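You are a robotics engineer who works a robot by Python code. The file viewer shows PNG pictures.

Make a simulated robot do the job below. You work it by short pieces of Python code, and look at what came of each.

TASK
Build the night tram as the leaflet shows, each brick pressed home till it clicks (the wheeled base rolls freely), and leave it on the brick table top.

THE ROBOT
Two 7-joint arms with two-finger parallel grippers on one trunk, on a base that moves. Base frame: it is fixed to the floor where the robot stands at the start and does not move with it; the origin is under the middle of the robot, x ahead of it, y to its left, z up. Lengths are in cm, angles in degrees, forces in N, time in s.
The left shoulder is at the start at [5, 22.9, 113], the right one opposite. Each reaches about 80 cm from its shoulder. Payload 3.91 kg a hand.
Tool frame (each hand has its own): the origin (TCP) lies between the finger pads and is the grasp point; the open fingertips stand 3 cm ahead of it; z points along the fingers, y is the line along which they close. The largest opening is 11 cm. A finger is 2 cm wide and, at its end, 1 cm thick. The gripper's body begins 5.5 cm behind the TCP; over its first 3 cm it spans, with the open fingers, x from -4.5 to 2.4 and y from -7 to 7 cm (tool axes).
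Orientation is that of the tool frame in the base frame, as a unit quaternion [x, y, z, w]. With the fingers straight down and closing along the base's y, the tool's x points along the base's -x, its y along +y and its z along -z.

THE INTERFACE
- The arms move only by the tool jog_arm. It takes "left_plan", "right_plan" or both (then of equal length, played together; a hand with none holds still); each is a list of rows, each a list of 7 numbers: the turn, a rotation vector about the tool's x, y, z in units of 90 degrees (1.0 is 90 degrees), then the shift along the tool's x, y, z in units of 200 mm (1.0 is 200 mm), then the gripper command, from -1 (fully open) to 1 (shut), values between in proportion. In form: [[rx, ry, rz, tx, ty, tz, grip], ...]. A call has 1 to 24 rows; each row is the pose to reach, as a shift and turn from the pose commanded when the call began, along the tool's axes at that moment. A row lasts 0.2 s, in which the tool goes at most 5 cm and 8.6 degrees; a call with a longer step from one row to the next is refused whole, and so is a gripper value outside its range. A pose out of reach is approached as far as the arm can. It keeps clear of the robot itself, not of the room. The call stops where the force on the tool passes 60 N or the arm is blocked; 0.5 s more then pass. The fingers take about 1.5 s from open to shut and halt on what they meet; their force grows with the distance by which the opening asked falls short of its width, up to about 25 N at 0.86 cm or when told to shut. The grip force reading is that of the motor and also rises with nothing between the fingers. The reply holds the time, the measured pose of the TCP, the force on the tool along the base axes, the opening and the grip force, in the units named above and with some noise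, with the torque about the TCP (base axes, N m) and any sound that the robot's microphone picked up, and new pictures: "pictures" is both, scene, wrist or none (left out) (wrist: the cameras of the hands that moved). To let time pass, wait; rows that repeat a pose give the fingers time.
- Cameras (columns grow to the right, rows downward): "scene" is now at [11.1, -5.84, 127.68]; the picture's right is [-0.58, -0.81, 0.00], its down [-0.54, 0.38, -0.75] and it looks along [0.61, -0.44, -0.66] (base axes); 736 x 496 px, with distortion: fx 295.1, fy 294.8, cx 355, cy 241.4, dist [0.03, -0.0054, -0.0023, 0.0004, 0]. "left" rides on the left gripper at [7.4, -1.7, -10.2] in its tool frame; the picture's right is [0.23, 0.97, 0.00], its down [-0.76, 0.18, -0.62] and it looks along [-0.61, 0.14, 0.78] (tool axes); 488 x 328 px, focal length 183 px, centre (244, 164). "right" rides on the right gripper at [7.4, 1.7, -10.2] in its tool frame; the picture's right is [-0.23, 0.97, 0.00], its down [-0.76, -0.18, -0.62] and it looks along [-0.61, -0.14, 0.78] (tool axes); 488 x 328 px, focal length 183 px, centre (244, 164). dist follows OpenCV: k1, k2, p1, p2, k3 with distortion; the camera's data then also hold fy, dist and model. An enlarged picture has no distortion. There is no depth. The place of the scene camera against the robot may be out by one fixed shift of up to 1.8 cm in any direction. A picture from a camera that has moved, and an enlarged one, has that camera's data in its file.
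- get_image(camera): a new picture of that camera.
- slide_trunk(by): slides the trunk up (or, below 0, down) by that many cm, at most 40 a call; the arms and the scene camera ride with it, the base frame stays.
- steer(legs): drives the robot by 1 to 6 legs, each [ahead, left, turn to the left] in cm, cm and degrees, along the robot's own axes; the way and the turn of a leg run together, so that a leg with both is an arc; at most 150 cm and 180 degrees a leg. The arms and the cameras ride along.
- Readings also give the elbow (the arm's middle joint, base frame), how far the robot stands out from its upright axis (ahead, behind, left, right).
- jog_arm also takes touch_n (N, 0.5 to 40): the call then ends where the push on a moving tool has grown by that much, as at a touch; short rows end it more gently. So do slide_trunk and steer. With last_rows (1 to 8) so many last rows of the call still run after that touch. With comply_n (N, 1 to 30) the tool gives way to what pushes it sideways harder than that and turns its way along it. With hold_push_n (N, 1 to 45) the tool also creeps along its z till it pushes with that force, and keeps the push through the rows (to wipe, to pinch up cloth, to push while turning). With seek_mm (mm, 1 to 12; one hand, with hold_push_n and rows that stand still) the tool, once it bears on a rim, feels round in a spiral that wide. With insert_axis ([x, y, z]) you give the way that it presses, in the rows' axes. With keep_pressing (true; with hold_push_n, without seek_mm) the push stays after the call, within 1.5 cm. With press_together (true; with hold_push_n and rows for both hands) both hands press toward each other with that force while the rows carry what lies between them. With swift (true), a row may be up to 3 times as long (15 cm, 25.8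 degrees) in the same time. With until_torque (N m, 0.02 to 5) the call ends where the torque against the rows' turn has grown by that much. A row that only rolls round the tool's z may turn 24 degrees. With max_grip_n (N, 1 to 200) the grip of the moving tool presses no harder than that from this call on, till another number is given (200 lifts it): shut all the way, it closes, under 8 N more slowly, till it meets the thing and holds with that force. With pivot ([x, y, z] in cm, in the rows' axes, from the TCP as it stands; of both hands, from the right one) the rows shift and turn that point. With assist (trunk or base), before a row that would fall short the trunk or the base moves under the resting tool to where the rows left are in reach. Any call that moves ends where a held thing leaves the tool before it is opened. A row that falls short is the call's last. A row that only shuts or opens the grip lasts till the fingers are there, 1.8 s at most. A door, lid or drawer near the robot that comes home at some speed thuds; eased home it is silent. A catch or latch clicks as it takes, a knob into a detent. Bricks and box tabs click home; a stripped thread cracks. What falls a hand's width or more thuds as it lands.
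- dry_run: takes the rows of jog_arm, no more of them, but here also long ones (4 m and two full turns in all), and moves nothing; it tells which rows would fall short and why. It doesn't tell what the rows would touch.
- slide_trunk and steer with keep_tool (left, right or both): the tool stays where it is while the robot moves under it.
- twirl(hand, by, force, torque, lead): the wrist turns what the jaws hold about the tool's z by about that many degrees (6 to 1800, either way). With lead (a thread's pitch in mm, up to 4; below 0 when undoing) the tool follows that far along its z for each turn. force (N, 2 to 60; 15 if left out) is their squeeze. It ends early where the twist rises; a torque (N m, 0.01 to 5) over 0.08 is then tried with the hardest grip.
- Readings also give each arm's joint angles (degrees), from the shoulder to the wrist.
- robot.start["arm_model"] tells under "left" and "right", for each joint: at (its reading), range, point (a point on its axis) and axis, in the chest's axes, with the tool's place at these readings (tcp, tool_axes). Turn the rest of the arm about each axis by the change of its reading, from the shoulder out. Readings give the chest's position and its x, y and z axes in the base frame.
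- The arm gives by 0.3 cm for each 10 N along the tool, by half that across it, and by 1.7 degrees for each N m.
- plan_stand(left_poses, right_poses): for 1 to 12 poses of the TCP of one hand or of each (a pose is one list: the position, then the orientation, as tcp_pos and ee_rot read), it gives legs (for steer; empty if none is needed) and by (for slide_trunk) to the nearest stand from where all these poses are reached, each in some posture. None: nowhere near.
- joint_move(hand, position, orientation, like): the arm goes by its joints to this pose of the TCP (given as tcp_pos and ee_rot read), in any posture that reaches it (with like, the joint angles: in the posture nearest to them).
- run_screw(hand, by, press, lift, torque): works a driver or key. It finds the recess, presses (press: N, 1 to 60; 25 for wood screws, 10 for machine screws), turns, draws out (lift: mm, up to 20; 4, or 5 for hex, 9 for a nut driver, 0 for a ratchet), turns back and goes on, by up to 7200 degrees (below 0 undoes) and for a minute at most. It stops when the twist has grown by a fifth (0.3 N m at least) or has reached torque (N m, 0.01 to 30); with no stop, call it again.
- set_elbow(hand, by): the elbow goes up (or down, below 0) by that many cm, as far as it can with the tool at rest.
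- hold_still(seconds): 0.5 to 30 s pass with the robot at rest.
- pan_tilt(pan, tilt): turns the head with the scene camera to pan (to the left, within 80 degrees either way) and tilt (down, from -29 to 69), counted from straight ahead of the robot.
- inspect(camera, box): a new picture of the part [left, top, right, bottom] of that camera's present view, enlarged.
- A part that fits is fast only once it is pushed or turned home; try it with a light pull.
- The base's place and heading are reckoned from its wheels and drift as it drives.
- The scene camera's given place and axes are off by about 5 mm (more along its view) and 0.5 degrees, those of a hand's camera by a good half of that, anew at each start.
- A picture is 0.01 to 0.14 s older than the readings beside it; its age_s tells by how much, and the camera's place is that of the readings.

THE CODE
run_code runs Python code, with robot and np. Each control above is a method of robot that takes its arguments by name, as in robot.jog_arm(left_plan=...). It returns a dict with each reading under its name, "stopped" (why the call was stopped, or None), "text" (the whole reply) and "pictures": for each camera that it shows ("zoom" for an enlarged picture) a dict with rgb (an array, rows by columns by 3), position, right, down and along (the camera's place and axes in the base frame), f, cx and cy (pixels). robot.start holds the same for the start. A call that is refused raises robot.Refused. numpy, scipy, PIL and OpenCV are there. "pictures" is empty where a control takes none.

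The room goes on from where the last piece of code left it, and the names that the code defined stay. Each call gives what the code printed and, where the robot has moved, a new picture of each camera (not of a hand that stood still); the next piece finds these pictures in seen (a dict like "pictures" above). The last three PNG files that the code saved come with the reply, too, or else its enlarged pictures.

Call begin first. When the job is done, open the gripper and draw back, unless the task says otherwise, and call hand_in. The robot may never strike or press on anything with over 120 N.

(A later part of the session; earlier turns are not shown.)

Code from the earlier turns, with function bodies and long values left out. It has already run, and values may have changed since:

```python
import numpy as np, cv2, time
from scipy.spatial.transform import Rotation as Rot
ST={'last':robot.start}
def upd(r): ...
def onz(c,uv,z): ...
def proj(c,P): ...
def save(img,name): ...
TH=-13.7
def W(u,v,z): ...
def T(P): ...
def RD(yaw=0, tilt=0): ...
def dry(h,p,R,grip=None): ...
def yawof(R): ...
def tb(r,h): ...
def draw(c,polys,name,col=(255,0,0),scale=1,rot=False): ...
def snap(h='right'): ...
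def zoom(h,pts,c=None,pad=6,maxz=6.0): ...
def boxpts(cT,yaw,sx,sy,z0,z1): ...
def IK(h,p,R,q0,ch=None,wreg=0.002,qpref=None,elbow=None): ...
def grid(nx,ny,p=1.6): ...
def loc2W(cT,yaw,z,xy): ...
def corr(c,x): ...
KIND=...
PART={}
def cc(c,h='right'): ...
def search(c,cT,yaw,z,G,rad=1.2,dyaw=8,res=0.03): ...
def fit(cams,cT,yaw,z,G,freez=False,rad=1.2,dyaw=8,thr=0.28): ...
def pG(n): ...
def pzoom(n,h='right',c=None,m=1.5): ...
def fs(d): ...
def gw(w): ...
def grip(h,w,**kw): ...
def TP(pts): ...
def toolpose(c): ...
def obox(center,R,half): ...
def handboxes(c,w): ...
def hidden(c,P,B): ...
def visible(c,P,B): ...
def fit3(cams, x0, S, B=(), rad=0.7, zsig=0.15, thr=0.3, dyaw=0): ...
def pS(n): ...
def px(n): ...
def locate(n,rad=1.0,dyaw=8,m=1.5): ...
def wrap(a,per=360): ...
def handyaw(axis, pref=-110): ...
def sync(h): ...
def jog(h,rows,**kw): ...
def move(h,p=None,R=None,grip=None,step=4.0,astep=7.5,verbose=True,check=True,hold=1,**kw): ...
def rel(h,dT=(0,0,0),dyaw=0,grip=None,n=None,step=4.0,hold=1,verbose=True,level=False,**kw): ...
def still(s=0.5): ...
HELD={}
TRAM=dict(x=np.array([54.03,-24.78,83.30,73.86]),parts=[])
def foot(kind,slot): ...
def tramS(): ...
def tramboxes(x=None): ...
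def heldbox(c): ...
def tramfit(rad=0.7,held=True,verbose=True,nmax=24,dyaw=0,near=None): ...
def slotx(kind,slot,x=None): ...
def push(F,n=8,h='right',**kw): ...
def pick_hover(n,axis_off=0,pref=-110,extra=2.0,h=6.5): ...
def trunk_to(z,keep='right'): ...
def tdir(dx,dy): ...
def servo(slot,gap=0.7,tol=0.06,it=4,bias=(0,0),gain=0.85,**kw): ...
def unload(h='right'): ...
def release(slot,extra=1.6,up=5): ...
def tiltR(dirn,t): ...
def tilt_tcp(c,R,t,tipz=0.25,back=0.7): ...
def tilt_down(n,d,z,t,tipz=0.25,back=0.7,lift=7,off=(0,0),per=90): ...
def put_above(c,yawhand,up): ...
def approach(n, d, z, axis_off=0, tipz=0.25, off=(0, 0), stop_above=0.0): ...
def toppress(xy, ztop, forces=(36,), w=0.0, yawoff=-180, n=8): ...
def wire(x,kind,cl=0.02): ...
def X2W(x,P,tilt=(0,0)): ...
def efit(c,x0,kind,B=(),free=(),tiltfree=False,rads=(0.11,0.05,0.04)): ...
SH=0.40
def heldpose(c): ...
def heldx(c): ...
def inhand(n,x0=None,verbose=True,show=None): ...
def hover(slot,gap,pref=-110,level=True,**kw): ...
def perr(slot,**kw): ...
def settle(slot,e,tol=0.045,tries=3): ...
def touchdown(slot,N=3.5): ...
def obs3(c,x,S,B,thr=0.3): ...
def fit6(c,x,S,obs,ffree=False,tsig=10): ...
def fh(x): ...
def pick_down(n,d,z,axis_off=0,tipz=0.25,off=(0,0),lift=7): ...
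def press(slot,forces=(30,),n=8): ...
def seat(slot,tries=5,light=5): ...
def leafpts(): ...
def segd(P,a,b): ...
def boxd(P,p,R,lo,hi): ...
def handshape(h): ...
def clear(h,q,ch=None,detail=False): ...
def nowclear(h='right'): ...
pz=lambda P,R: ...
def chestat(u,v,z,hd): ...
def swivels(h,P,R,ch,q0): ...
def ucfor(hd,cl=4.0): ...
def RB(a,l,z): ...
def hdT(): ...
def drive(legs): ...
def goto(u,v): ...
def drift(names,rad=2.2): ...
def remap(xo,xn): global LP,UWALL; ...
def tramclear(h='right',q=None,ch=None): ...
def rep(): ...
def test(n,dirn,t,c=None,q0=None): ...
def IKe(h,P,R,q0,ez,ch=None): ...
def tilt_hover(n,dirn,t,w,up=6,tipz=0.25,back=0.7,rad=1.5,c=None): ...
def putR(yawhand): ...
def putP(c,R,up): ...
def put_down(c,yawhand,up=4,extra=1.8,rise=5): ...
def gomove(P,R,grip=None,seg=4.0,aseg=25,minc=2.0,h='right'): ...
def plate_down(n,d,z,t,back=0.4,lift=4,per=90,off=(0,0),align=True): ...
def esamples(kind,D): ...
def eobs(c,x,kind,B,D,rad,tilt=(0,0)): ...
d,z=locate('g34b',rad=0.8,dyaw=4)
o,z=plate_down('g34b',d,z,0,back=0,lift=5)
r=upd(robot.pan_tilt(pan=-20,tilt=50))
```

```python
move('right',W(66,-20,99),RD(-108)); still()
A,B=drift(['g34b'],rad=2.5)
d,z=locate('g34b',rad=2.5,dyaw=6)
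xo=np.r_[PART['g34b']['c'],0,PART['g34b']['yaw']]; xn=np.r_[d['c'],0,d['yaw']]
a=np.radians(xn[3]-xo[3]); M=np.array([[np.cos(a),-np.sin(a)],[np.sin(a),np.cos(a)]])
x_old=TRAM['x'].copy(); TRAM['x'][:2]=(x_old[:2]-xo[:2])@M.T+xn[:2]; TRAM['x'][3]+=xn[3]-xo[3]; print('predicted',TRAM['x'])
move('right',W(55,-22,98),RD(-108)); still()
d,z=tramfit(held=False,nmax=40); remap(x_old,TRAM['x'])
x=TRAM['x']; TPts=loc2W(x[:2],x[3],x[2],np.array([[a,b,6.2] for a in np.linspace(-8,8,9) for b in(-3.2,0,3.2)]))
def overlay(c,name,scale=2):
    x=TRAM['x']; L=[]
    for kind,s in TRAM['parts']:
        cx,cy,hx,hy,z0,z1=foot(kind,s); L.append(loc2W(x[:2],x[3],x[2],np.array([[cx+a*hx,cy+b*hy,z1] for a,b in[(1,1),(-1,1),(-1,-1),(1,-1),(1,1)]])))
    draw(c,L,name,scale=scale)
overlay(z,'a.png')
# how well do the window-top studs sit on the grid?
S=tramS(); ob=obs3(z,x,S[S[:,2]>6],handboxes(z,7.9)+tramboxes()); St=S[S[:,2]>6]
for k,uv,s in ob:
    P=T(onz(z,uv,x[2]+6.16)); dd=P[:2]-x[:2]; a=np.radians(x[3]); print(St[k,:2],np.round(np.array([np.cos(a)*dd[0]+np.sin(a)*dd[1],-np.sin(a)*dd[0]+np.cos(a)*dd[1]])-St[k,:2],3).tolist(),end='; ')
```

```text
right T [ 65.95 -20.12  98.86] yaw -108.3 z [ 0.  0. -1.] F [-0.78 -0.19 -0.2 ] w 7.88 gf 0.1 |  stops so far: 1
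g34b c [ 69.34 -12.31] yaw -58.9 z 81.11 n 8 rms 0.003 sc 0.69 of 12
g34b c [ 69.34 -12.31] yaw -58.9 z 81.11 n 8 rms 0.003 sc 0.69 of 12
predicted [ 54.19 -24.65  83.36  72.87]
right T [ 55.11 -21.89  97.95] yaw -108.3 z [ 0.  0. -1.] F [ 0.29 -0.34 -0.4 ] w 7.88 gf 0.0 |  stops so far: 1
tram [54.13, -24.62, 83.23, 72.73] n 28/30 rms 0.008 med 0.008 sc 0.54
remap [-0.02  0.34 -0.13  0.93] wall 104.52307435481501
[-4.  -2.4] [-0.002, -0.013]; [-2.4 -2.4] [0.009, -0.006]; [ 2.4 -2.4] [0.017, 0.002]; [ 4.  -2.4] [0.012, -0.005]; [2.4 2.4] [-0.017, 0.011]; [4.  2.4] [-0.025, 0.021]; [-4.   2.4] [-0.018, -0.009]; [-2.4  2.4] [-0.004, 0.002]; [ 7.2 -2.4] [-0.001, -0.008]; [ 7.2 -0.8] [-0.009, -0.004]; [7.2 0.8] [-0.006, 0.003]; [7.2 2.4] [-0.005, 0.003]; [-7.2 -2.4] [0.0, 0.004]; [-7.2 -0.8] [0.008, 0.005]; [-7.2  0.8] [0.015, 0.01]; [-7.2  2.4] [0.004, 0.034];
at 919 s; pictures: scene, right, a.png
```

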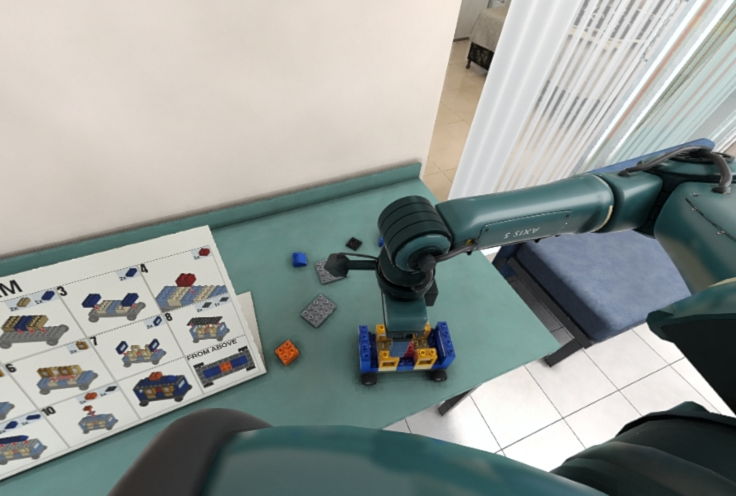

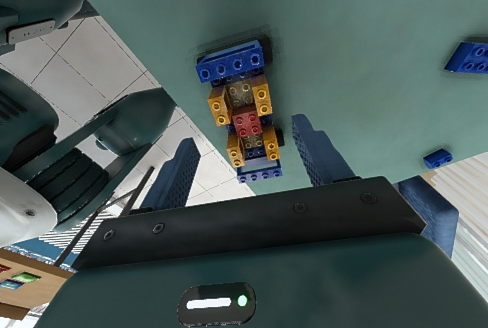

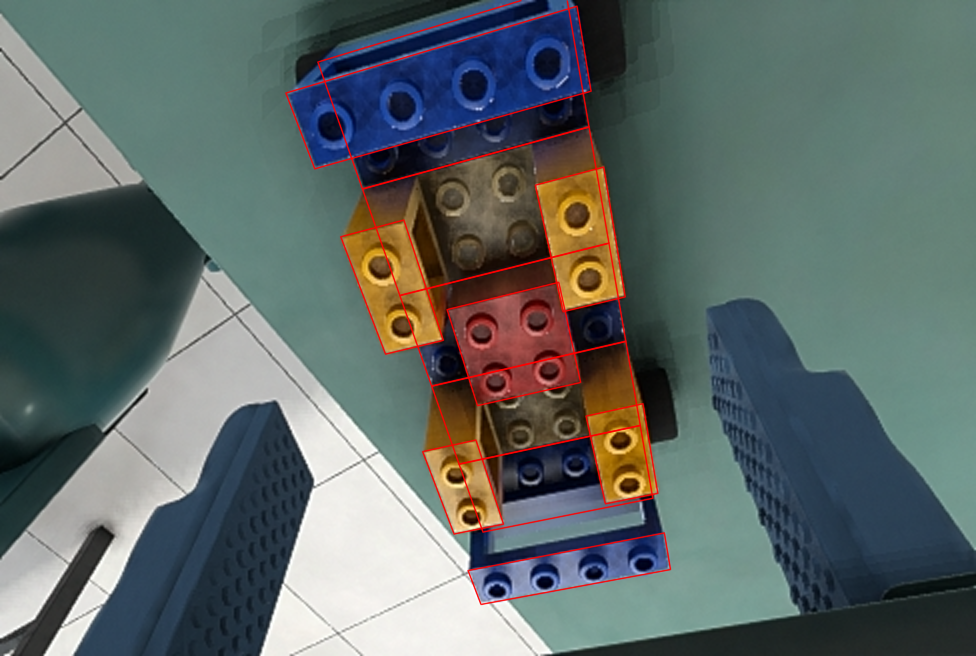

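```python
import inspect as _i
print({k:v for k,v in PART.items()})
print(TRAM)
r=robot.get_image(camera='scene')
from PIL import Image
Image.fromarray(r['pictures']['scene']['rgb']).save('s.png')
```

```text
{'blueA': {'kind': 'b24', 'c': array([ 83.36, -35.09]), 'yaw': np.float64(-34.024498964607815), 'z': 82.32000000000001}, 'black': {'kind': 'p22', 'c': array([ 84.57, -26.23]), 'yaw': np.float64(35.99094211291502), 'z': 81.04}, 'tanA': {'kind': 'b24', 'c': array([ 73.14, -38.97]), 'yaw': np.float64(-0.2046216289797413), 'z': 82.32000000000001, 'done': True}, 'tanB': {'kind': 'b24', 'c': array([ 91.55, -28.9 ]), 'yaw': np.float64(-47.676577152777426), 'z': 82.32000000000001, 'done': True}, 'yA': {'kind': 'w2', 'c': array([ 79.17, -29.97]), 'yaw': np.float64(29.868153091538527), 'z': 84.24000000000001, 'done': True}, 'yB': {'kind': 'w2', 'c': array([ 74.12, -40.01]), 'yaw': np.float64(79.51133710287706), 'z': 84.24000000000001, 'done': True}, 'blueB': {'kind': 'b24', 'c': array([ 84.36, -43.68]), 'yaw': np.float64(8.1340063826165), 'z': 82.32000000000001, 'done': True}, 'slope1': {'kind': 'slope', 'c': array([ 78.76, -51.47]), 'yaw': np.float64(10.177102927368253), 'z': 82.32000000000001}, 'red': {'kind': 'b22', 'c': array([ 82.71, -27.55]), 'yaw': np.float64(19.448668663910304), 'z': 82.32000000000001, 'done': True}, 'g44': {'kind': 'p44', 'c': array([ 78.86, -18.21]), 'yaw': np.float64(-1.0654388298167135), 'z': 81.04}, 'bwA': {'kind': 'w4', 'c': array([ 74.09, -36.05]), 'yaw': np.float64(-10.198858339289057), 'z': 84.24000000000001, 'done': True}, 'bwB': {'kind': 'w4', 'c': array([ 66.06, -21.6 ]), 'yaw': np.float64(-42.19589387284687), 'z': 84.24000000000001, 'done': True}, 'yC': {'kind': 'w2', 'c': array([ 78.62, -32.71]), 'yaw': np.float64(69.77992061127473), 'z':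 84.24000000000001, 'done': True}, 'orange': {'kind': 'b22', 'c': array([62.43, -4.14]), 'yaw': np.float64(23.47000013311405), 'z': 82.32000000000001}, 'blueC': {'kind': 'b24', 'c': array([ 57.78, -38.39]), 'yaw': np.float64(2.790056471882665), 'z': 82.32000000000001, 'done': True}, 'blueD': {'kind': 'b24', 'c': array([ 61.68, -47.04]), 'yaw': np.float64(93.8382637647353), 'z': 82.32000000000001, 'done': True}, 'yD': {'kind': 'w2', 'c': array([ 54.03, -44.32]), 'yaw': np.float64(-14.315750148325034), 'z': 84.24000000000001, 'done': True}, 'slope2': {'kind': 'slope', 'c': array([ 84.25, -10.95]), 'yaw': np.float64(170.74756828667364), 'z': 82.32}, 'g34b': {'kind': 'p34', 'c': array([ 69.3 , -12.31]), 'yaw': np.float64(-58.99544052889055), 'z': 81.04}, 'g34a': {'kind': 'p34', 'c': array([52.  ,  7.57]), 'yaw': np.float64(101.73878551410489), 'z': 81.04}}
{'x': array([ 54.13, -24.62,  83.23,  72.73]), 'parts': [('b24', (0, 0, 0, 90)), ('b24', (-3.2, 0, 0, 90)), ('b24', (3.2, 0, 0, 90)), ('b24', (-6.4, 0, 0, 90)), ('b24', (6.4, 0, 0, 90)), ('b22', (0, 0, 1.92, 0)), ('w2', (-3.2, -2.4, 1.92, 0)), ('w2', (3.2, -2.4, 1.92, 0)), ('w2', (3.2, 2.4, 1.92, 0)), ('w2', (-3.2, 2.4, 1.92, 0)), ('w4', (7.2, 0, 1.92, 90)), ('w4', (-7.2, 0, 1.92, 90))], 'z': {'position': array([ 53.9 , -29.06, 108.13]), 'right': array([ 0.7 , -0.71,  0.  ]), 'down': array([-0.56, -0.55,  0.62]), 'along': array([-0.44, -0.44, -0.78]), 'f': 396.6, 'cx': 250.5, 'cy': 258.5, 'age_s': 0.053, 'rgb': array([[[ 94, 122, 116],
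        [ 94, 123, 116],
        [ 93, 122, 115],
        ...,
        [ 98, 126, 118],
        [ 97, 126, 117],
        [ 97, 126, 118]],

       [[ 92, 121, 115],
        [ 94, 123, 116],
        [ 94, 123, 116],
        ...,
        [ 97, 126, 118],
        [ 98, 126, 118],
        [ 99, 127, 119]],

       [[ 92, 122, 114],
        [ 92, 121, 114],
        [ 93, 123, 116],
        ...,
        [ 98, 127, 119],
        [ 98, 126, 119],
        [ 99, 127, 119]],

       ...,

       [[ 84,  89,  90],
        [ 86,  90,  92],
        [ 81,  84,  86],
        ...,
        [ 37,  43,  41],
        [ 37,  43,  41],
        [ 37,  42,  41]],

       [[ 84,  88,  89],
        [ 81,  85,  85],
        [ 90,  93,  93],
        ...,
        [ 38,  42,  41],
        [ 36,  40,  40],
        [ 37,  41,  41]],

       [[ 87,  90,  91],
        [101, 103, 104],
        [208, 210, 209],
        ...,
        [ 42,  46,  46],
        [ 43,  47,  47],
        [ 42,  46,  47]]], shape=(328, 488, 3), dtype=uint8)}, 'd': {'x': array([ 54.13, -24.62,  83.23,  72.73]), 'c': array([ 54.13, -24.62]), 'z': np.float64(83.22885173731719), 'yaw': np.float64(72.72800065063689), 'n': 28, 'rms': 0.007662210018840341, 'med': 0.008495601541399599, 'sc': 0.5353879332542419}}
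at 919 s; pictures: s.png
```

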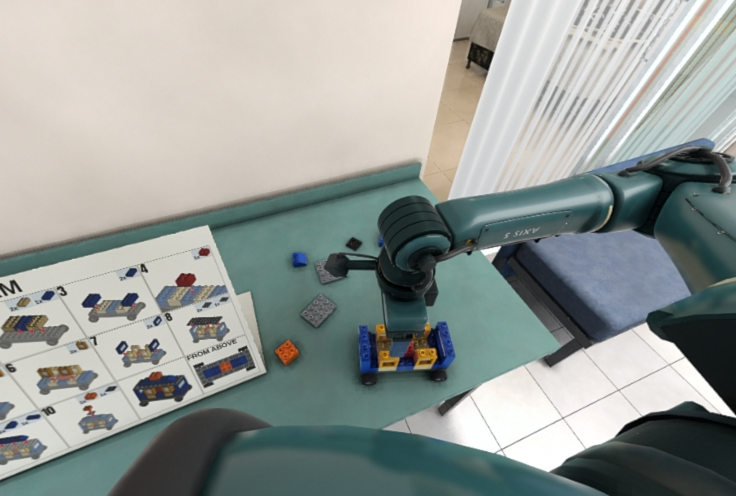

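```python
print(KIND)
z=robot.inspect(camera='scene',box=[130,290,270,420]); Image.fromarray(z['pictures']['zoom']['rgb']).save('l1.png')
z=robot.inspect(camera='scene',box=[0,380,140,480]); Image.fromarray(z['pictures']['zoom']['rgb']).save('l2.png')
```

```text
{'b24': (4, 2, 1.92), 'b22': (2, 2, 1.92), 'p22': (2, 2, 0.64), 'p44': (4, 4, 0.64), 'p34': (4, 3, 0.64), 'w2': (2, 1, 3.84), 'w4': (4, 1, 3.84), 'slope': (2, 1, 1.92)}
at 919 s; pictures: l1.png, l2.png
```

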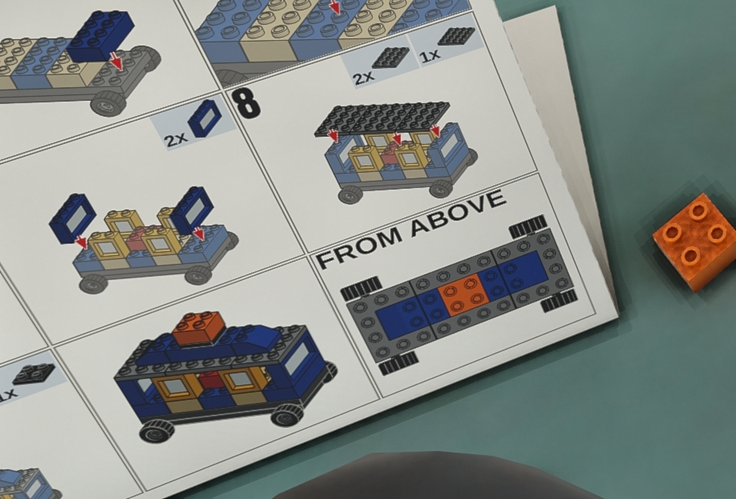

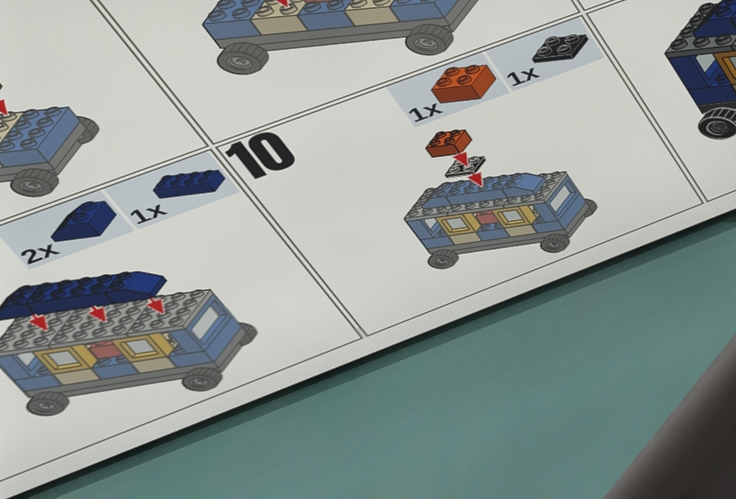

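```python
n='g34b'; p=PART[n]
hy=handyaw(p['yaw'],-130); print(hy)
for zz in (89,83.2):
    q,e=IK('right',W(*p['c'],zz),RD(hy),ST['last']['right_joint angles']); print(q,e,clear('right',q,None,True),tramclear('right',q))
print(dry('right',W(*p['c'],83.2),RD(hy)))
```

```text
-148.99544052889055
[  59.96   23.08  -83.43   91.   -117.65   84.95   35.99] 0.000779690765857134 {'upper': 38.0, 'fore': 9.5, 'wrist': 8.2, 'hand': 5.9, 'wall': 24.5, 'table': 14.5} 8.4
[  55.17   20.74  -85.59   83.43 -121.69   78.53   33.1 ] 0.0009056829010345651 {'upper': 36.7, 'fore': 8.4, 'wrist': 7.7, 'hand': 5.9, 'wall': 24.5, 'table': 8.7} 6.2
every row is in reach
at 919 s; pictures: scene
```

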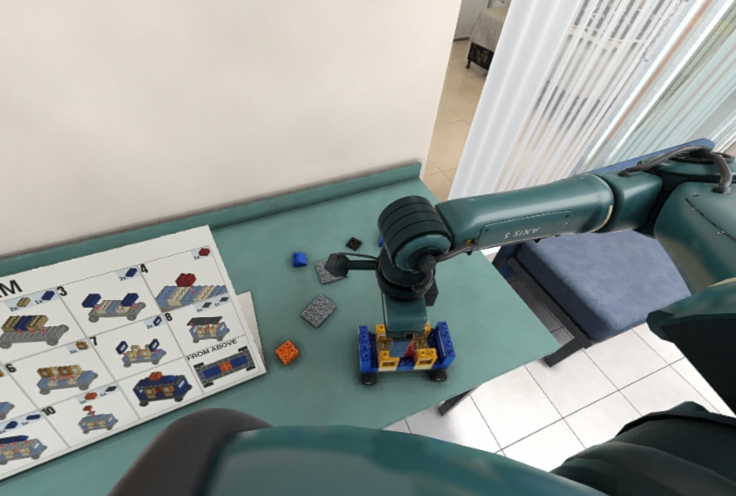

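```python
gomove(W(*p['c'],98),RD(hy),grip=gw(8.4))
gomove(W(*p['c'],89),RD(hy),grip=gw(8.4))
still(); d,z=locate(n,rad=1.5,dyaw=10)
save(z['rgb'],'a.png')
```

```text
right T [ 69.33 -12.3   98.12] yaw -148.8 z [-0. -0. -1.] F [0.61 0.46 1.1 ] w 8.39 gf 0.0 |  stops so far: 1
   q [68.2, 24.6, -78.9, 98.3, -109.2, 94.4, 39.3] elbow [ 57.46 -39.67 115.36] {'upper': 39.1, 'fore': 13.0, 'wrist': 10.0, 'hand': 7.6, 'wall': 24.4, 'table': 23.7} tram 11.7
   least clearance 7.6
right T [ 69.47 -12.59  88.89] yaw -149.2 z [ 0.  0. -1.] F [-0.56 -0.24  0.4 ] w 8.39 gf 0.1 |  stops so far: 1
   q [60.6, 23.4, -84.1, 90.8, -116.9, 84.4, 36.0] elbow [ 56.09 -39.22 111.88] {'upper': 38.2, 'fore': 9.6, 'wrist': 8.4, 'hand': 6.1, 'wall': 24.3, 'table': 14.5} tram 8.5
   least clearance 6.1
g34b c [ 69.4  -12.21] yaw -59.0 z 81.10 n 12 rms 0.002 sc 0.68 of 12
at 927 s; pictures: scene, right, a.png
```

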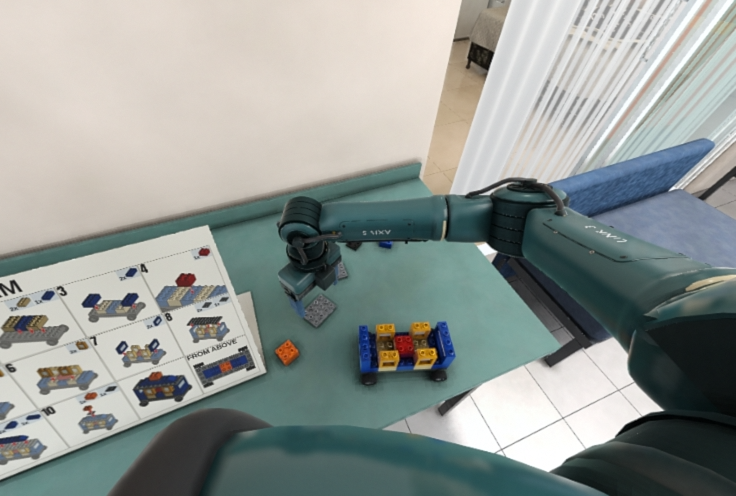

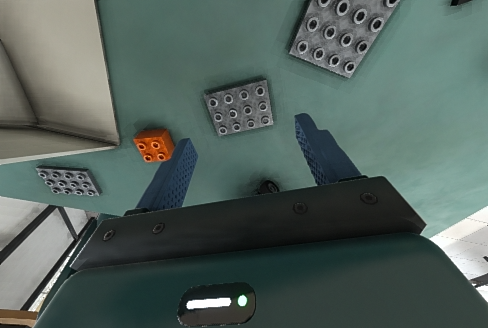

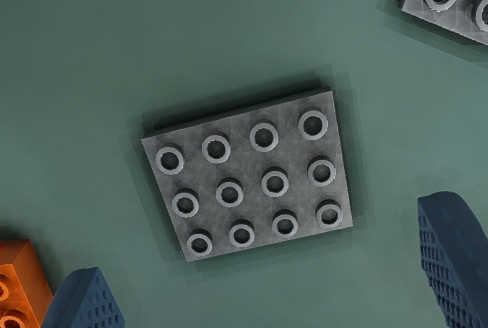

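```python
def plate_down2(n,d,z,up=0.15,lift=4,per=90,off=(0,0),t=0,back=0):
    PART[n].update(c=d['c'],yaw=d['yaw'])
    def delta(d,z):
        tp,tR=toolpose(z); dy=wrap(d['yaw']-yawof(tR),per); R=Rot.from_euler('z',dy,degrees=True)*tR
        c=d['c']+T(RD(yawof(R)).apply([off[0],off[1],0]))[:2]
        return T(tilt_tcp(c,R,t,0.0,back)-tp),dy
    dv,dy=delta(d,z); assert np.hypot(*dv[:2])<3 and abs(dy)<15
    rel('right',(dv[0],dv[1],0),dy,verbose=False,level=(t==0))
    r=rel('right',(0,0,dv[2]+0.7),step=1.0,touch_n=5,verbose=False)
    if r['stopped']: tb(r,'right'); raise Exception('touched on the way down')
    d,z=locate(n,rad=0.6,dyaw=0); dv,dy=delta(d,z); print(dv,dy)
    assert np.hypot(*dv[:2])<0.8
    rel('right',(dv[0],dv[1],0),dy*0.6,hold=2,verbose=False)
    r=rel('right',(0,0,dv[2]-0.7),n=20,touch_n=2.5); assert r['stopped']
    sync('right'); rel('right',(0,0,up),n=1,hold=2)
    x0=d['x'].copy()
    grip('right',0,hold=0)
    inhand(n,x0)
    rel('right',(0,0,lift),step=1.0,verbose=False); still(); tb(ST['last'],'right')
    return inhand(n,show='a.png')
o,z=plate_down2(n,d,z,lift=5)
```

```text
g34b c [ 69.43 -12.26] yaw -59.1 z 81.15 n 12 rms 0.004 sc 0.66 of 12
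[ 0.05  0.12 -0.74] -0.33151196409696126
right T [ 69.43 -12.14  82.98] yaw -149.2 z [ 0.  0. -1.] F [-0.56 -0.24 -0.5 ] w 8.39 gf 0.1 | stopped in row 13 (right hand): the force on the tool changed by as much as was asked; the commanded pose now lies on the row's line, as far along as the tool got stops so far: 1 stopped in row 13 (right hand): the force on the tool changed by as much as was asked; the commanded pose now lies on the row's line, as far along as the tool got
right T [ 69.46 -12.01  83.08] yaw -149.2 z [ 0.  0. -1.] F [-0.14  0.17 -0.9 ] w 8.39 gf 0.2 |  stops so far: 1
right T [ 69.48 -12.17  83.2 ] yaw -149.2 z [ 0.  0. -1.] F [ 0.1   0.02 -0.3 ] w 6.28 gf 25.0 |  stops so far: 1
in hand g34b [-0.091, 0.025, 2.001] yaw 90.15 tilt [-0.27 -0.01] edges [31, 14, 0, 143] med 0.0040 w 6.28
right T [ 69.46 -12.03  88.27] yaw -149.3 z [ 0.  0. -1.] F [ 0.07 -1.12 -0.2 ] w 6.28 gf 24.5 |  stops so far: 1
in hand g34b [-0.102, 0.021, 2.018] yaw 90.22 tilt [-0.35 -0.17] edges [30, 14, 0, 144] med 0.0043 w 6.28
at 937 s; pictures: scene, right, a.png
```

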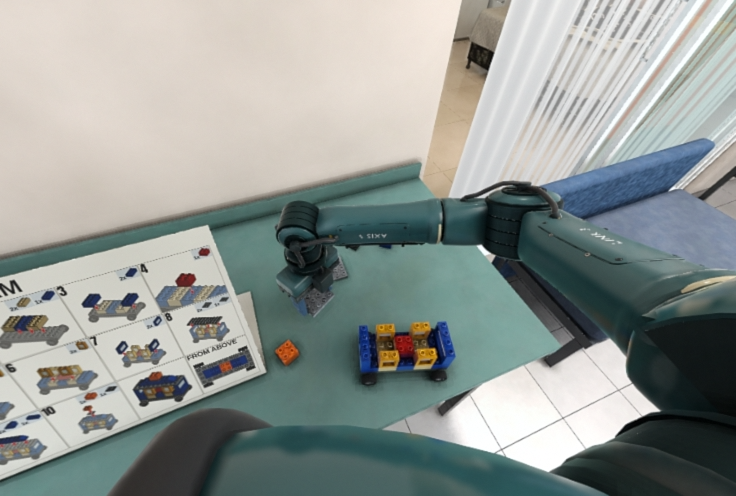

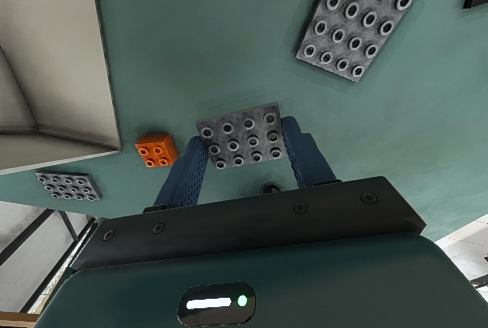

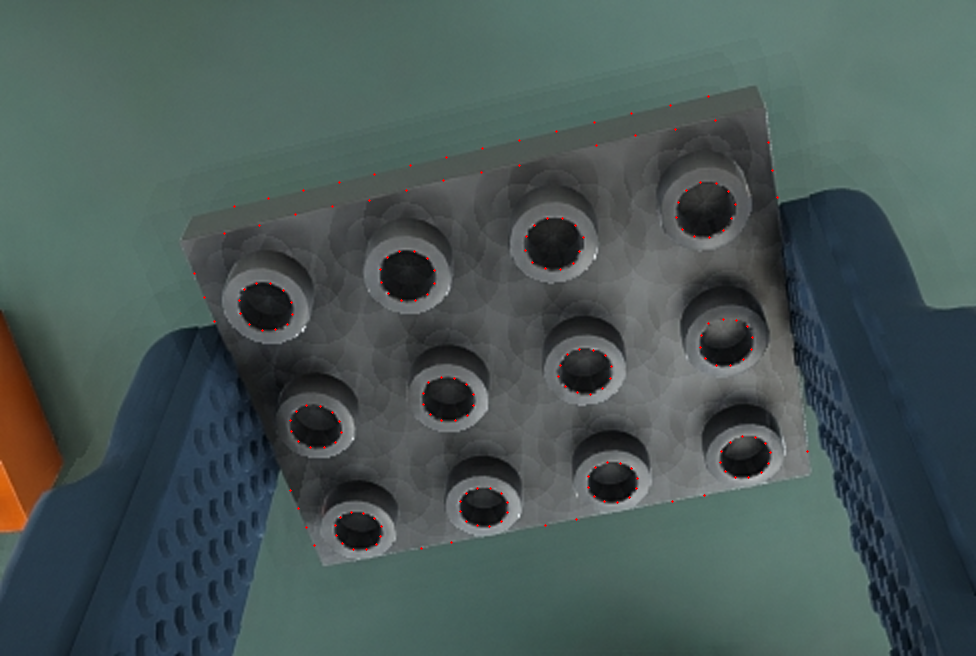

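```python
rel('right',(0,0,8.5),step=2,verbose=False)
trunk_to(127.5)
slot=(5.6,0,5.76,90)
hover(slot,3.0); still(); rep()
inhand(n)
e=perr(slot)
save(TRAM['z']['rgb'],'a.png')
```

```text
trunk 127.17 None
right T [ 55.91 -19.59  95.15] yaw -107.5 z [ 0.    0.01 -1.  ] F [-0.   -0.41  0.5 ] w 6.28 gf 24.6 |  stops so far: 1
   q [61.7, 45.2, -89.2, 129.4, -117.6, 87.4, 11.6] elbow [ 50.67 -48.99 116.21] {'upper': 48.4, 'fore': 24.3, 'wrist': 21.9, 'hand': 15.7, 'wall': 41.3, 'table': 20.5} tram 2.7
in hand g34b [-0.098, 0.016, 2.015] yaw 90.22 tilt [-0.04 -0.08] edges [29, 10, 0, 144] med 0.0044 w 6.28
tram [54.17, -24.52, 83.37, 72.63] n 10/10 rms 0.005 med 0.006 sc 0.65
   target - held [-0.001, 0.489, -2.965, -0.057] lean [-0.07  0.06]
at 942 s; pictures: scene, right, left, a.png
```

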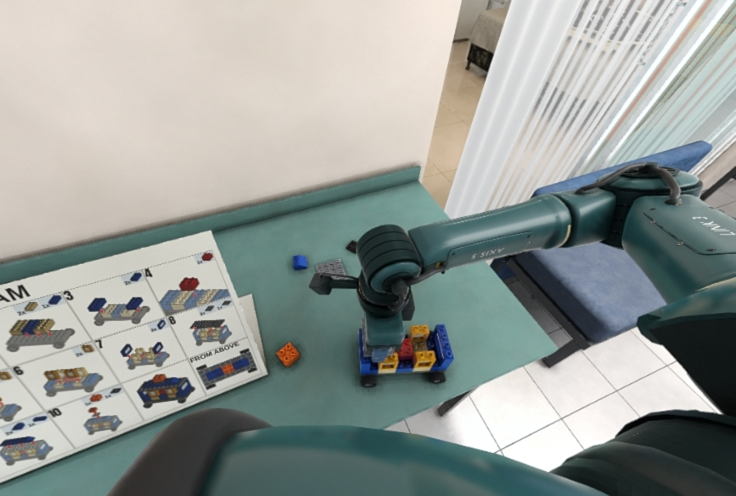

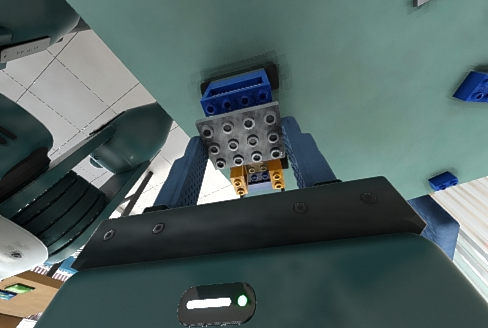

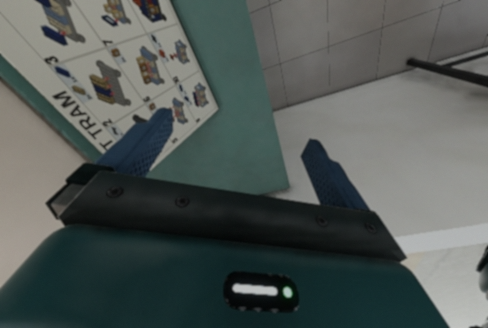

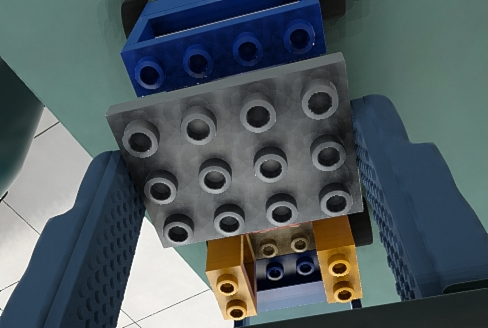

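```python
e=servo(slot,gap=2.0,tol=0.05)
x_hi=TRAM['x'].copy()
e=servo(slot,gap=0.75,tol=0.05)
save(TRAM['z']['rgb'],'a.png')
```

```text
tram [54.17, -24.52, 83.37, 72.63] n 10/10 rms 0.005 med 0.006 sc 0.66
   target - held [-0.003, 0.484, -2.974, -0.053] lean [-0.07  0.06]
tram [54.12, -24.4, 83.33, 72.6] n 4/4 rms 0.002 med 0.004 sc 0.66
   target - held [0.072, -0.255, -1.849, -0.097] lean [ 0.   -0.01]
tram [54.14, -24.47, 83.3, 72.57] n 4/6 rms 0.002 med 0.003 sc 0.67
   target - held [0.013, -0.142, -1.963, -0.09] lean [-0.05  0.01]
tram [54.17, -24.47, 83.28, 72.66] n 4/5 rms 0.002 med 0.002 sc 0.74
   target - held [-0.084, -0.047, -2.133, -0.008] lean [-0.1  -0.06]
tram [54.11, -24.45, 83.27, 72.65] n 4/4 rms 0.002 med 0.002 sc 0.76
   target - held [-0.029, 0.058, -1.967, -0.012] lean [-0.06  0.07]
tram [54.11, -24.46, 83.27, 72.64] n 4/4 rms 0.002 med 0.003 sc 0.76
   target - held [-0.031, 0.05, -1.974, -0.028] lean [-0.06  0.07]
tram [54.17, -24.48, 83.42, 72.46] n 4/4 rms 0.002 med 0.003 sc 0.63
   target - held [0.057, 0.022, -0.828, -0.168] lean [-0.04 -0.  ]
tram [54.12, -24.47, 83.46, 72.51] n 4/4 rms 0.002 med 0.004 sc 0.63
   target - held [0.016, 0.033, -0.788, -0.105] lean [-0.04 -0.01]
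at 948 s; pictures: scene, right, a.png
```

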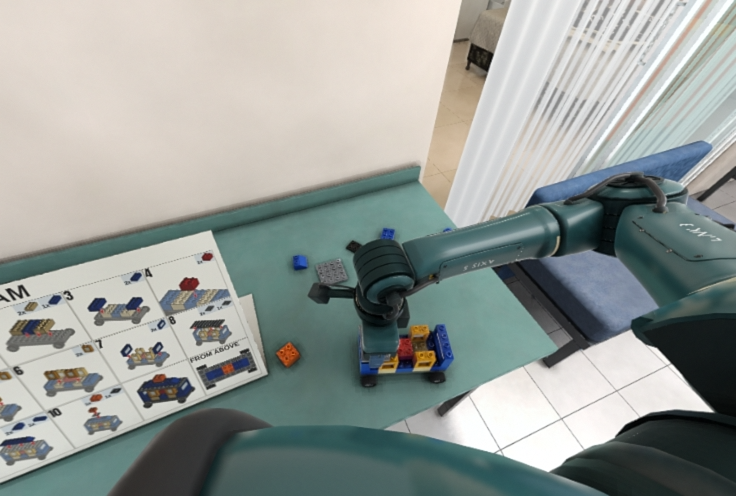

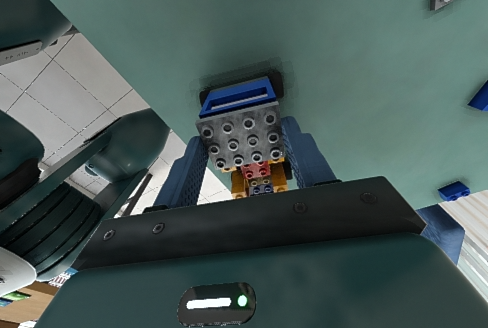

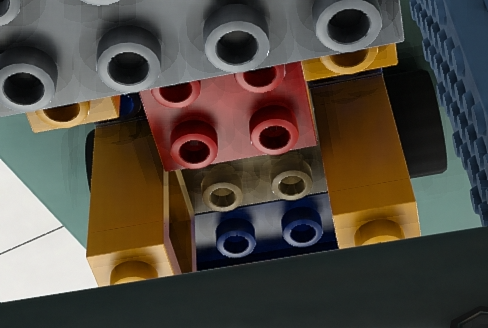

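```python
e=touchdown(slot)
z=cc(zoom('right',boxpts(slotx('p34',slot)[:2],slotx('p34',slot)[3],8,8,86,90.5),cc(snap())))
save(z['rgb'],'a.png'); save(TRAM['z']['rgb'],'b.png')
```

```text
touch: True
tram [54.04, -24.42, 83.36, 72.53] n 4/4 rms 0.002 med 0.003 sc 0.62
   target - held [0.154, 0.059, -0.329, -0.158] lean [-0.07 -0.  ]
at 949 s; pictures: scene, right, a.png, b.png
```

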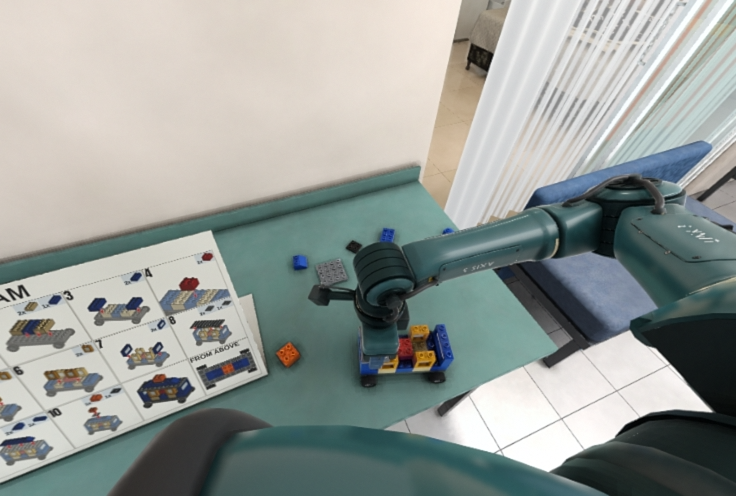

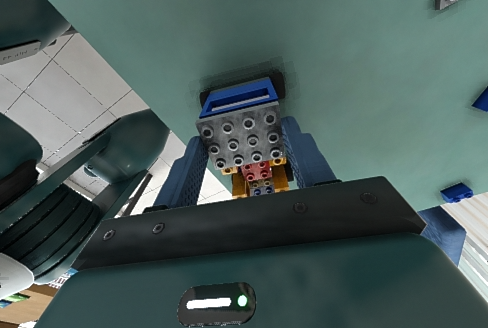

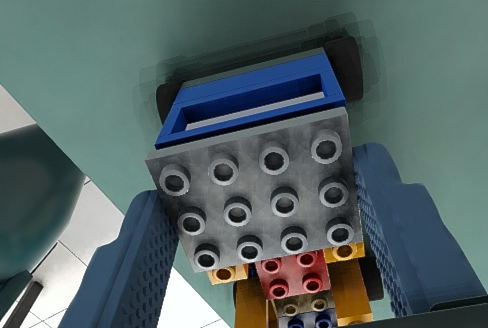

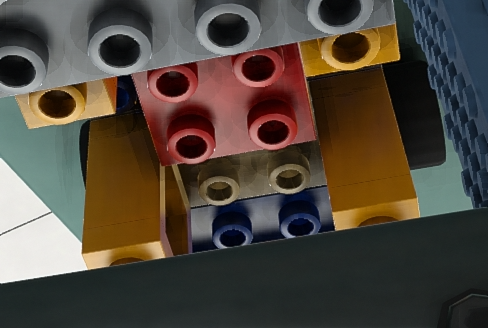

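```python
VM=0.3
def visible(c,P,B):
    ok=np.ones(len(P),bool); H,Wd=c['rgb'].shape[:2]
    for dx,dy in((VM,0),(-VM,0),(0,VM),(0,-VM)):
        Q=P+[dx,dy,0]; ok&=~hidden(c,Q,B); uv=proj(c,Q); ok&=(uv[:,0]>1)&(uv[:,0]<Wd-2)&(uv[:,1]>1)&(uv[:,1]<H-2)
    return ok
def heldboxes(c):
    x=heldx(c); kind=PART[HELD['n']]['kind']; k=KIND[kind]
    if kind=='slope': return [heldbox(c)]
    R=Rot.from_euler('z',TH+x[3],degrees=True)
    return [obox(W(x[0],x[1],x[2]-SH-k[2]/2),R,[k[0]*0.8,k[1]*0.8,k[2]/2]),obox(W(x[0],x[1],x[2]-SH/2),R,[k[0]*0.8-0.35,k[1]*0.8-0.35,SH/2])]
def tramfit(rad=0.7,held=True,verbose=True,nmax=24,dyaw=0,near=None):
    c0=snap(); c=cc(c0); x=TRAM['x']; S=tramS()
    B=handboxes(c,ST['last']['right_grip_width'])+tramboxes()+(heldboxes(c) if held else [])
    P=loc2W(x[:2],x[3],x[2],S); ok=visible(c,P,B); Pv=P[ok]
    tp=toolpose(c)[0] if near is None else near
    Pv=Pv[np.argsort(np.linalg.norm((Pv-tp)*[1,1,1.5],axis=1))[:nmax]]
    z=cc(zoom('right',Pv,c,pad=14))
    d=fit3([z],x,S,B,rad=rad,zsig=0.15,dyaw=dyaw)
    if verbose: print('tram',np.round(d['x'],2).tolist(),'n %d/%d rms %.3f med %.3f sc %.2f'%(d['n'],visible(z,P,B).sum(),d['rms'],d['med'],d['sc']))
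    TRAM['x']=d['x'].copy(); TRAM['z']=z; TRAM['d']=d; TRAM['vis']=S[visible(z,P,B)]
    return d,z
inhand(n)
for i in range(2): e=perr(slot)
print(TRAM['vis'])
```

```text
in hand g34b [-0.09, 0.018, 2.003] yaw 90.22 tilt [ 0.18 -0.12] edges [30, 14, 0, 144] med 0.0046 w 6.28
tram [54.03, -24.44, 83.34, 72.72] n 8/7 rms 0.006 med 0.005 sc 0.56
   target - held [0.117, 0.032, -0.363, 0.028] lean [-0.17 -0.13]
tram [54.02, -24.45, 83.33, 72.72] n 8/8 rms 0.006 med 0.005 sc 0.56
   target - held [0.114, 0.026, -0.372, 0.03] lean [-0.17 -0.13]
[[-4.   -0.8   2.32]
 [-4.    0.8   2.32]
 [-0.8  -0.8   4.24]
 [-0.8   0.8   4.24]
 [ 0.8  -0.8   4.24]
 [ 0.8   0.8   4.24]
 [ 2.4  -2.4   6.16]
 [ 2.4   2.4   6.16]]
at 949 s; pictures: 1933_zoom.png, 1935_zoom.png, 1937_zoom.png
```

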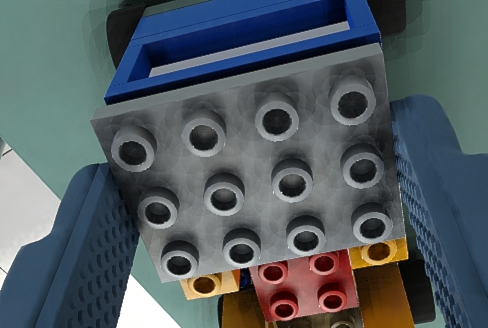

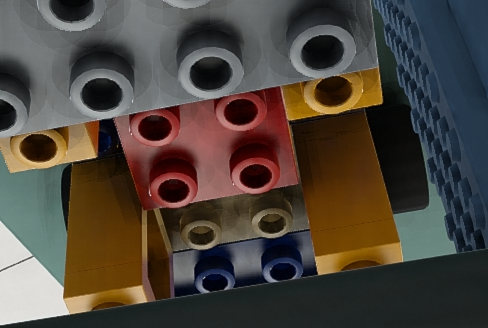

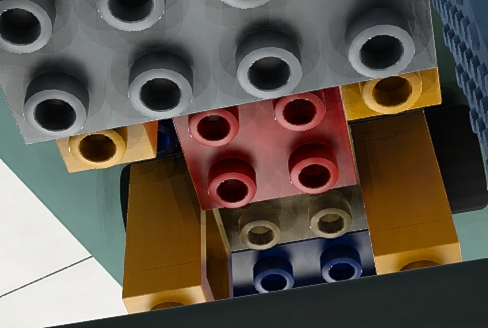

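```python
e=seat(slot)
print(e, ST['last']['right_contact_force'])
```

```text
touch: True
tram [54.18, -24.45, 83.26, 72.73] n 8/7 rms 0.004 med 0.005 sc 0.57
   target - held [-0.008, -0.009, -0.311, -0.007] lean [-0.25 -0.1 ]
[-0.01 -0.01 -0.31 -0.01] [0.5, -0.5, -0.3]
at 951 s; pictures: scene, 1940_zoom.png
```

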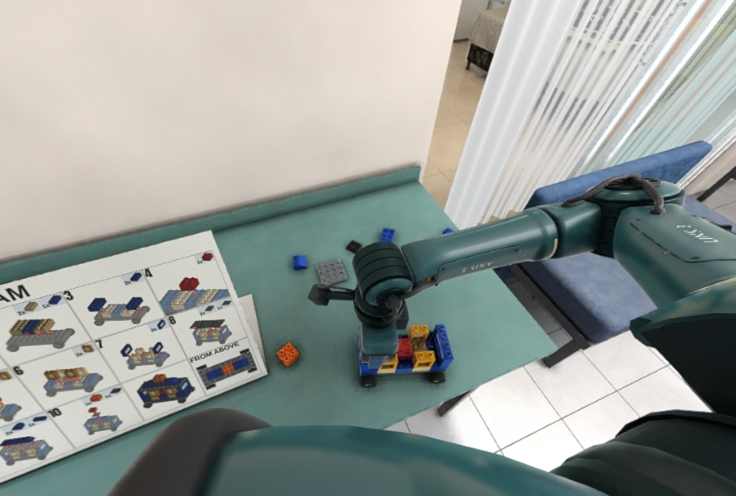

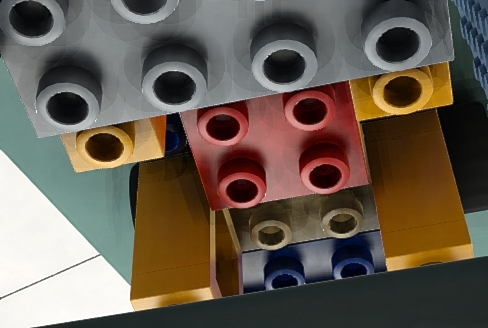

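```python
ck,e=press(slot,forces=(20,25))
print(ck,e)
```

```text
right T [ 55.72 -18.89  92.03] yaw -107.5 z [ 0.01  0.01 -1.  ] F [-0.17  0.27 19.6 ] w 6.28 gf 25.3 |  heard: click stops so far: 1
unloaded F [1.2, -0.9, 3.3] [ 55.76 -19.01  92.05]
tram [54.09, -24.53, 83.23, 72.61] n 6/6 rms 0.003 med 0.004 sc 0.61
   target - held [-0.006, -0.014, 0.02, -0.034] lean [-0.53 -0.36]
True [-0.01 -0.01  0.02 -0.03]
at 954 s; pictures: scene, right, 1945_zoom.png
```

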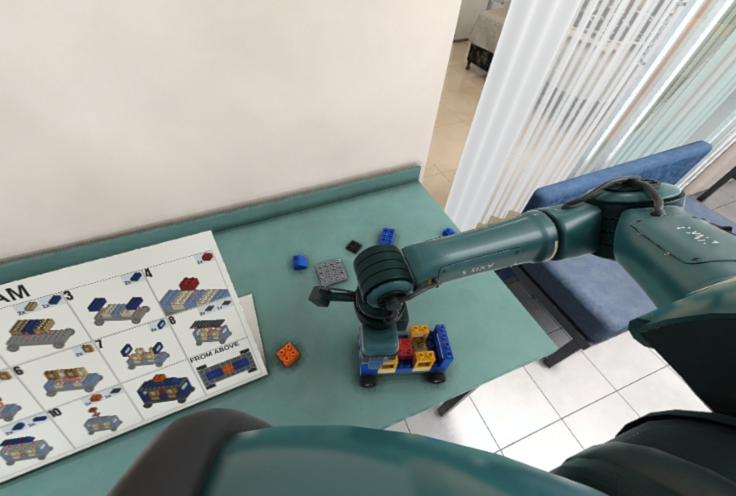

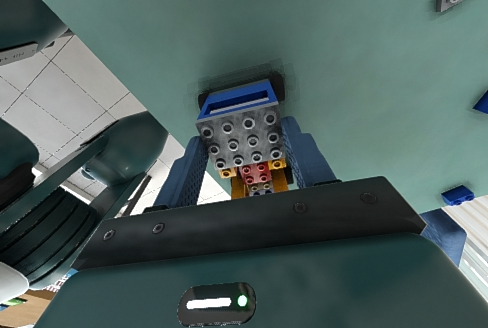

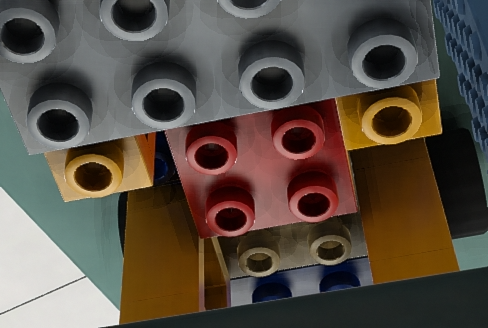

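```python
release(slot,extra=1.6,up=5)
n='g44'; p=PART[n]
gomove(W(68,-20,99),RD(-100),grip=gw(8.4))
trunk_to(120)
hy=handyaw(p['yaw'],-100); print(hy)
print(dry('right',W(*p['c'],83.0),RD(hy)))
for zz in (89,83.2):
    q,e=IK('right',W(*p['c'],zz),RD(hy),ST['last']['right_joint angles']); print(q,e,clear('right',q,None,True),tramclear('right',q))
```

```text
right T [ 55.94 -18.98  96.88] yaw -107.6 z [ 0.01  0.   -1.  ] F [-0.32 -0.39 -0.2 ] w 7.87 gf 0.1 |  stops so far: 1
tram [54.12, -24.39, 83.25, 72.66] n 26/26 rms 0.004 med 0.005 sc 0.61
right T [ 67.86 -19.98  98.78] yaw -100.1 z [-0. -0. -1.] F [ 0.44 -0.1   0.1 ] w 8.42 gf 0.1 |  stops so far: 1
   q [70.0, 38.8, -82.6, 107.0, -106.2, 89.7, -13.2] elbow [ 54.28 -46.49 118.74] {'upper': 46.4, 'fore': 19.7, 'wrist': 17.4, 'hand': 11.9, 'wall': 29.2, 'table': 24.4} tram 7.0
   least clearance 11.9
trunk 120.16 None
-91.06543882981671
every row is in reach
[  72.39   24.56  -84.4    75.18 -105.03   84.17  -38.89] 0.000994195001664459 {'upper': 37.9, 'fore': 14.2, 'wrist': 14.0, 'hand': 9.6, 'wall': 18.6, 'table': 14.5} 13.3
[  67.69   22.17  -86.77   69.26 -107.66   77.9   -41.11] 0.0012001592654408636 {'upper': 36.4, 'fore': 14.5, 'wrist': 14.3, 'hand': 10.6, 'wall': 18.6, 'table': 8.7} 12.3
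at 963 s; pictures: scene, right, left, 1951_zoom.png
```

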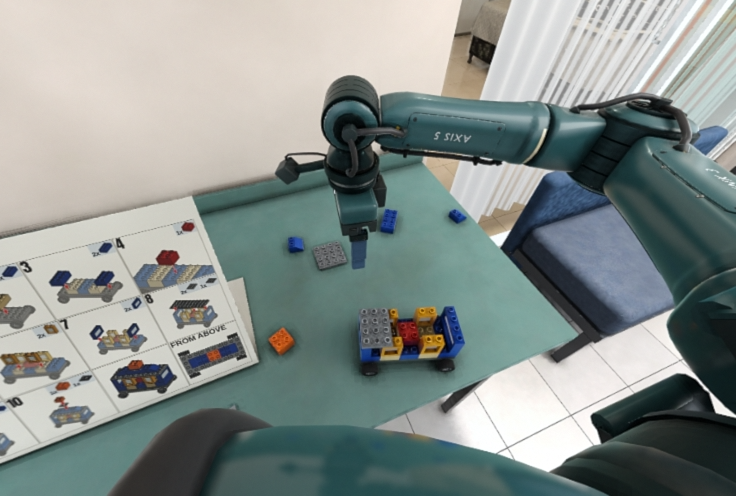

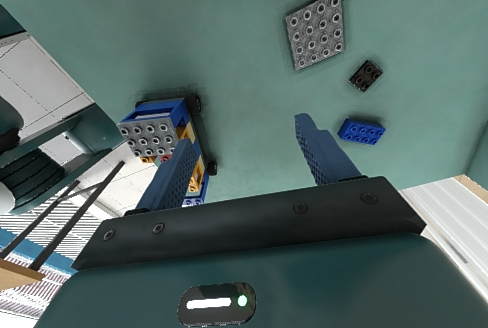

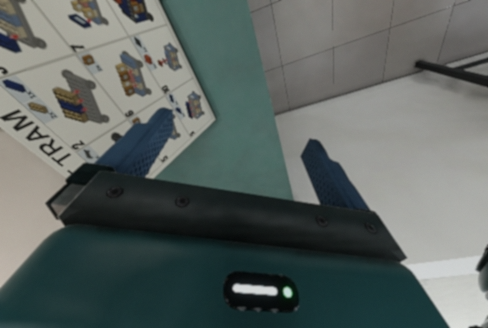

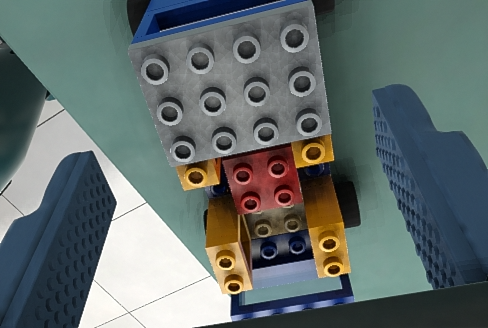

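```python
gomove(W(*p['c'],89),RD(hy),grip=gw(8.4))
still(); d,z=locate(n,rad=1.5,dyaw=10)
assert d['n']>=14
o,z=plate_down2(n,d,z,lift=5)
```

```text
right T [ 78.9  -18.38  89.12] yaw -91.1 z [-0. -0. -1.] F [0.85 0.31 0.6 ] w 8.42 gf 0.0 |  stops so far: 1
   q [72.1, 24.3, -83.7, 74.6, -105.4, 84.7, -39.4] elbow [ 58.27 -39.74 111.42] {'upper': 37.7, 'fore': 14.3, 'wrist': 14.0, 'hand': 9.6, 'wall': 18.4, 'table': 14.5} tram 13.5
   least clearance 9.5
g44 c [ 78.79 -18.07] yaw -1.1 z 81.17 n 16 rms 0.002 sc 0.66 of 16
g44 c [ 78.9  -17.97] yaw -1.1 z 81.07 n 16 rms 0.003 sc 0.65 of 16
[ 0.   -0.09 -0.44] -0.02819948684754081
right T [ 78.79 -18.04  82.97] yaw -91.2 z [-0. -0. -1.] F [1.07 1.09 0.9 ] w 8.37 gf 0.0 | stopped in row 10 (right hand): the force on the tool changed by as much as was asked; the commanded pose now lies on the row's line, as far along as the tool got stops so far: 1 stopped in row 10 (right hand): the force on the tool changed by as much as was asked; the commanded pose now lies on the row's line, as far along as the tool got
right T [ 78.88 -18.04  83.18] yaw -91.2 z [-0. -0. -1.] F [ 0.37  0.6  -0.5 ] w 8.4 gf 0.1 |  stops so far: 1
right T [ 78.88 -18.03  83.19] yaw -91.2 z [-0. -0. -1.] F [-0.05 -0.22 -0.2 ] w 6.31 gf 24.9 |  stops so far: 1
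in hand g44 [-0.02, 0.016, 1.988] yaw 89.98 tilt [-0.22 -0.09] edges [35, 14, 0, 192] med 0.0049 w 6.31
right T [ 78.81 -18.06  88.1 ] yaw -91.1 z [ 0. -0. -1.] F [-0.12  0.07 -0.4 ] w 6.31 gf 24.7 |  stops so far: 1
in hand g44 [-0.026, 0.015, 2.0] yaw 90.02 tilt [-0.35 -0.05] edges [34, 10, 0, 192] med 0.0046 w 6.31
at 977 s; pictures: scene, right, a.png
```

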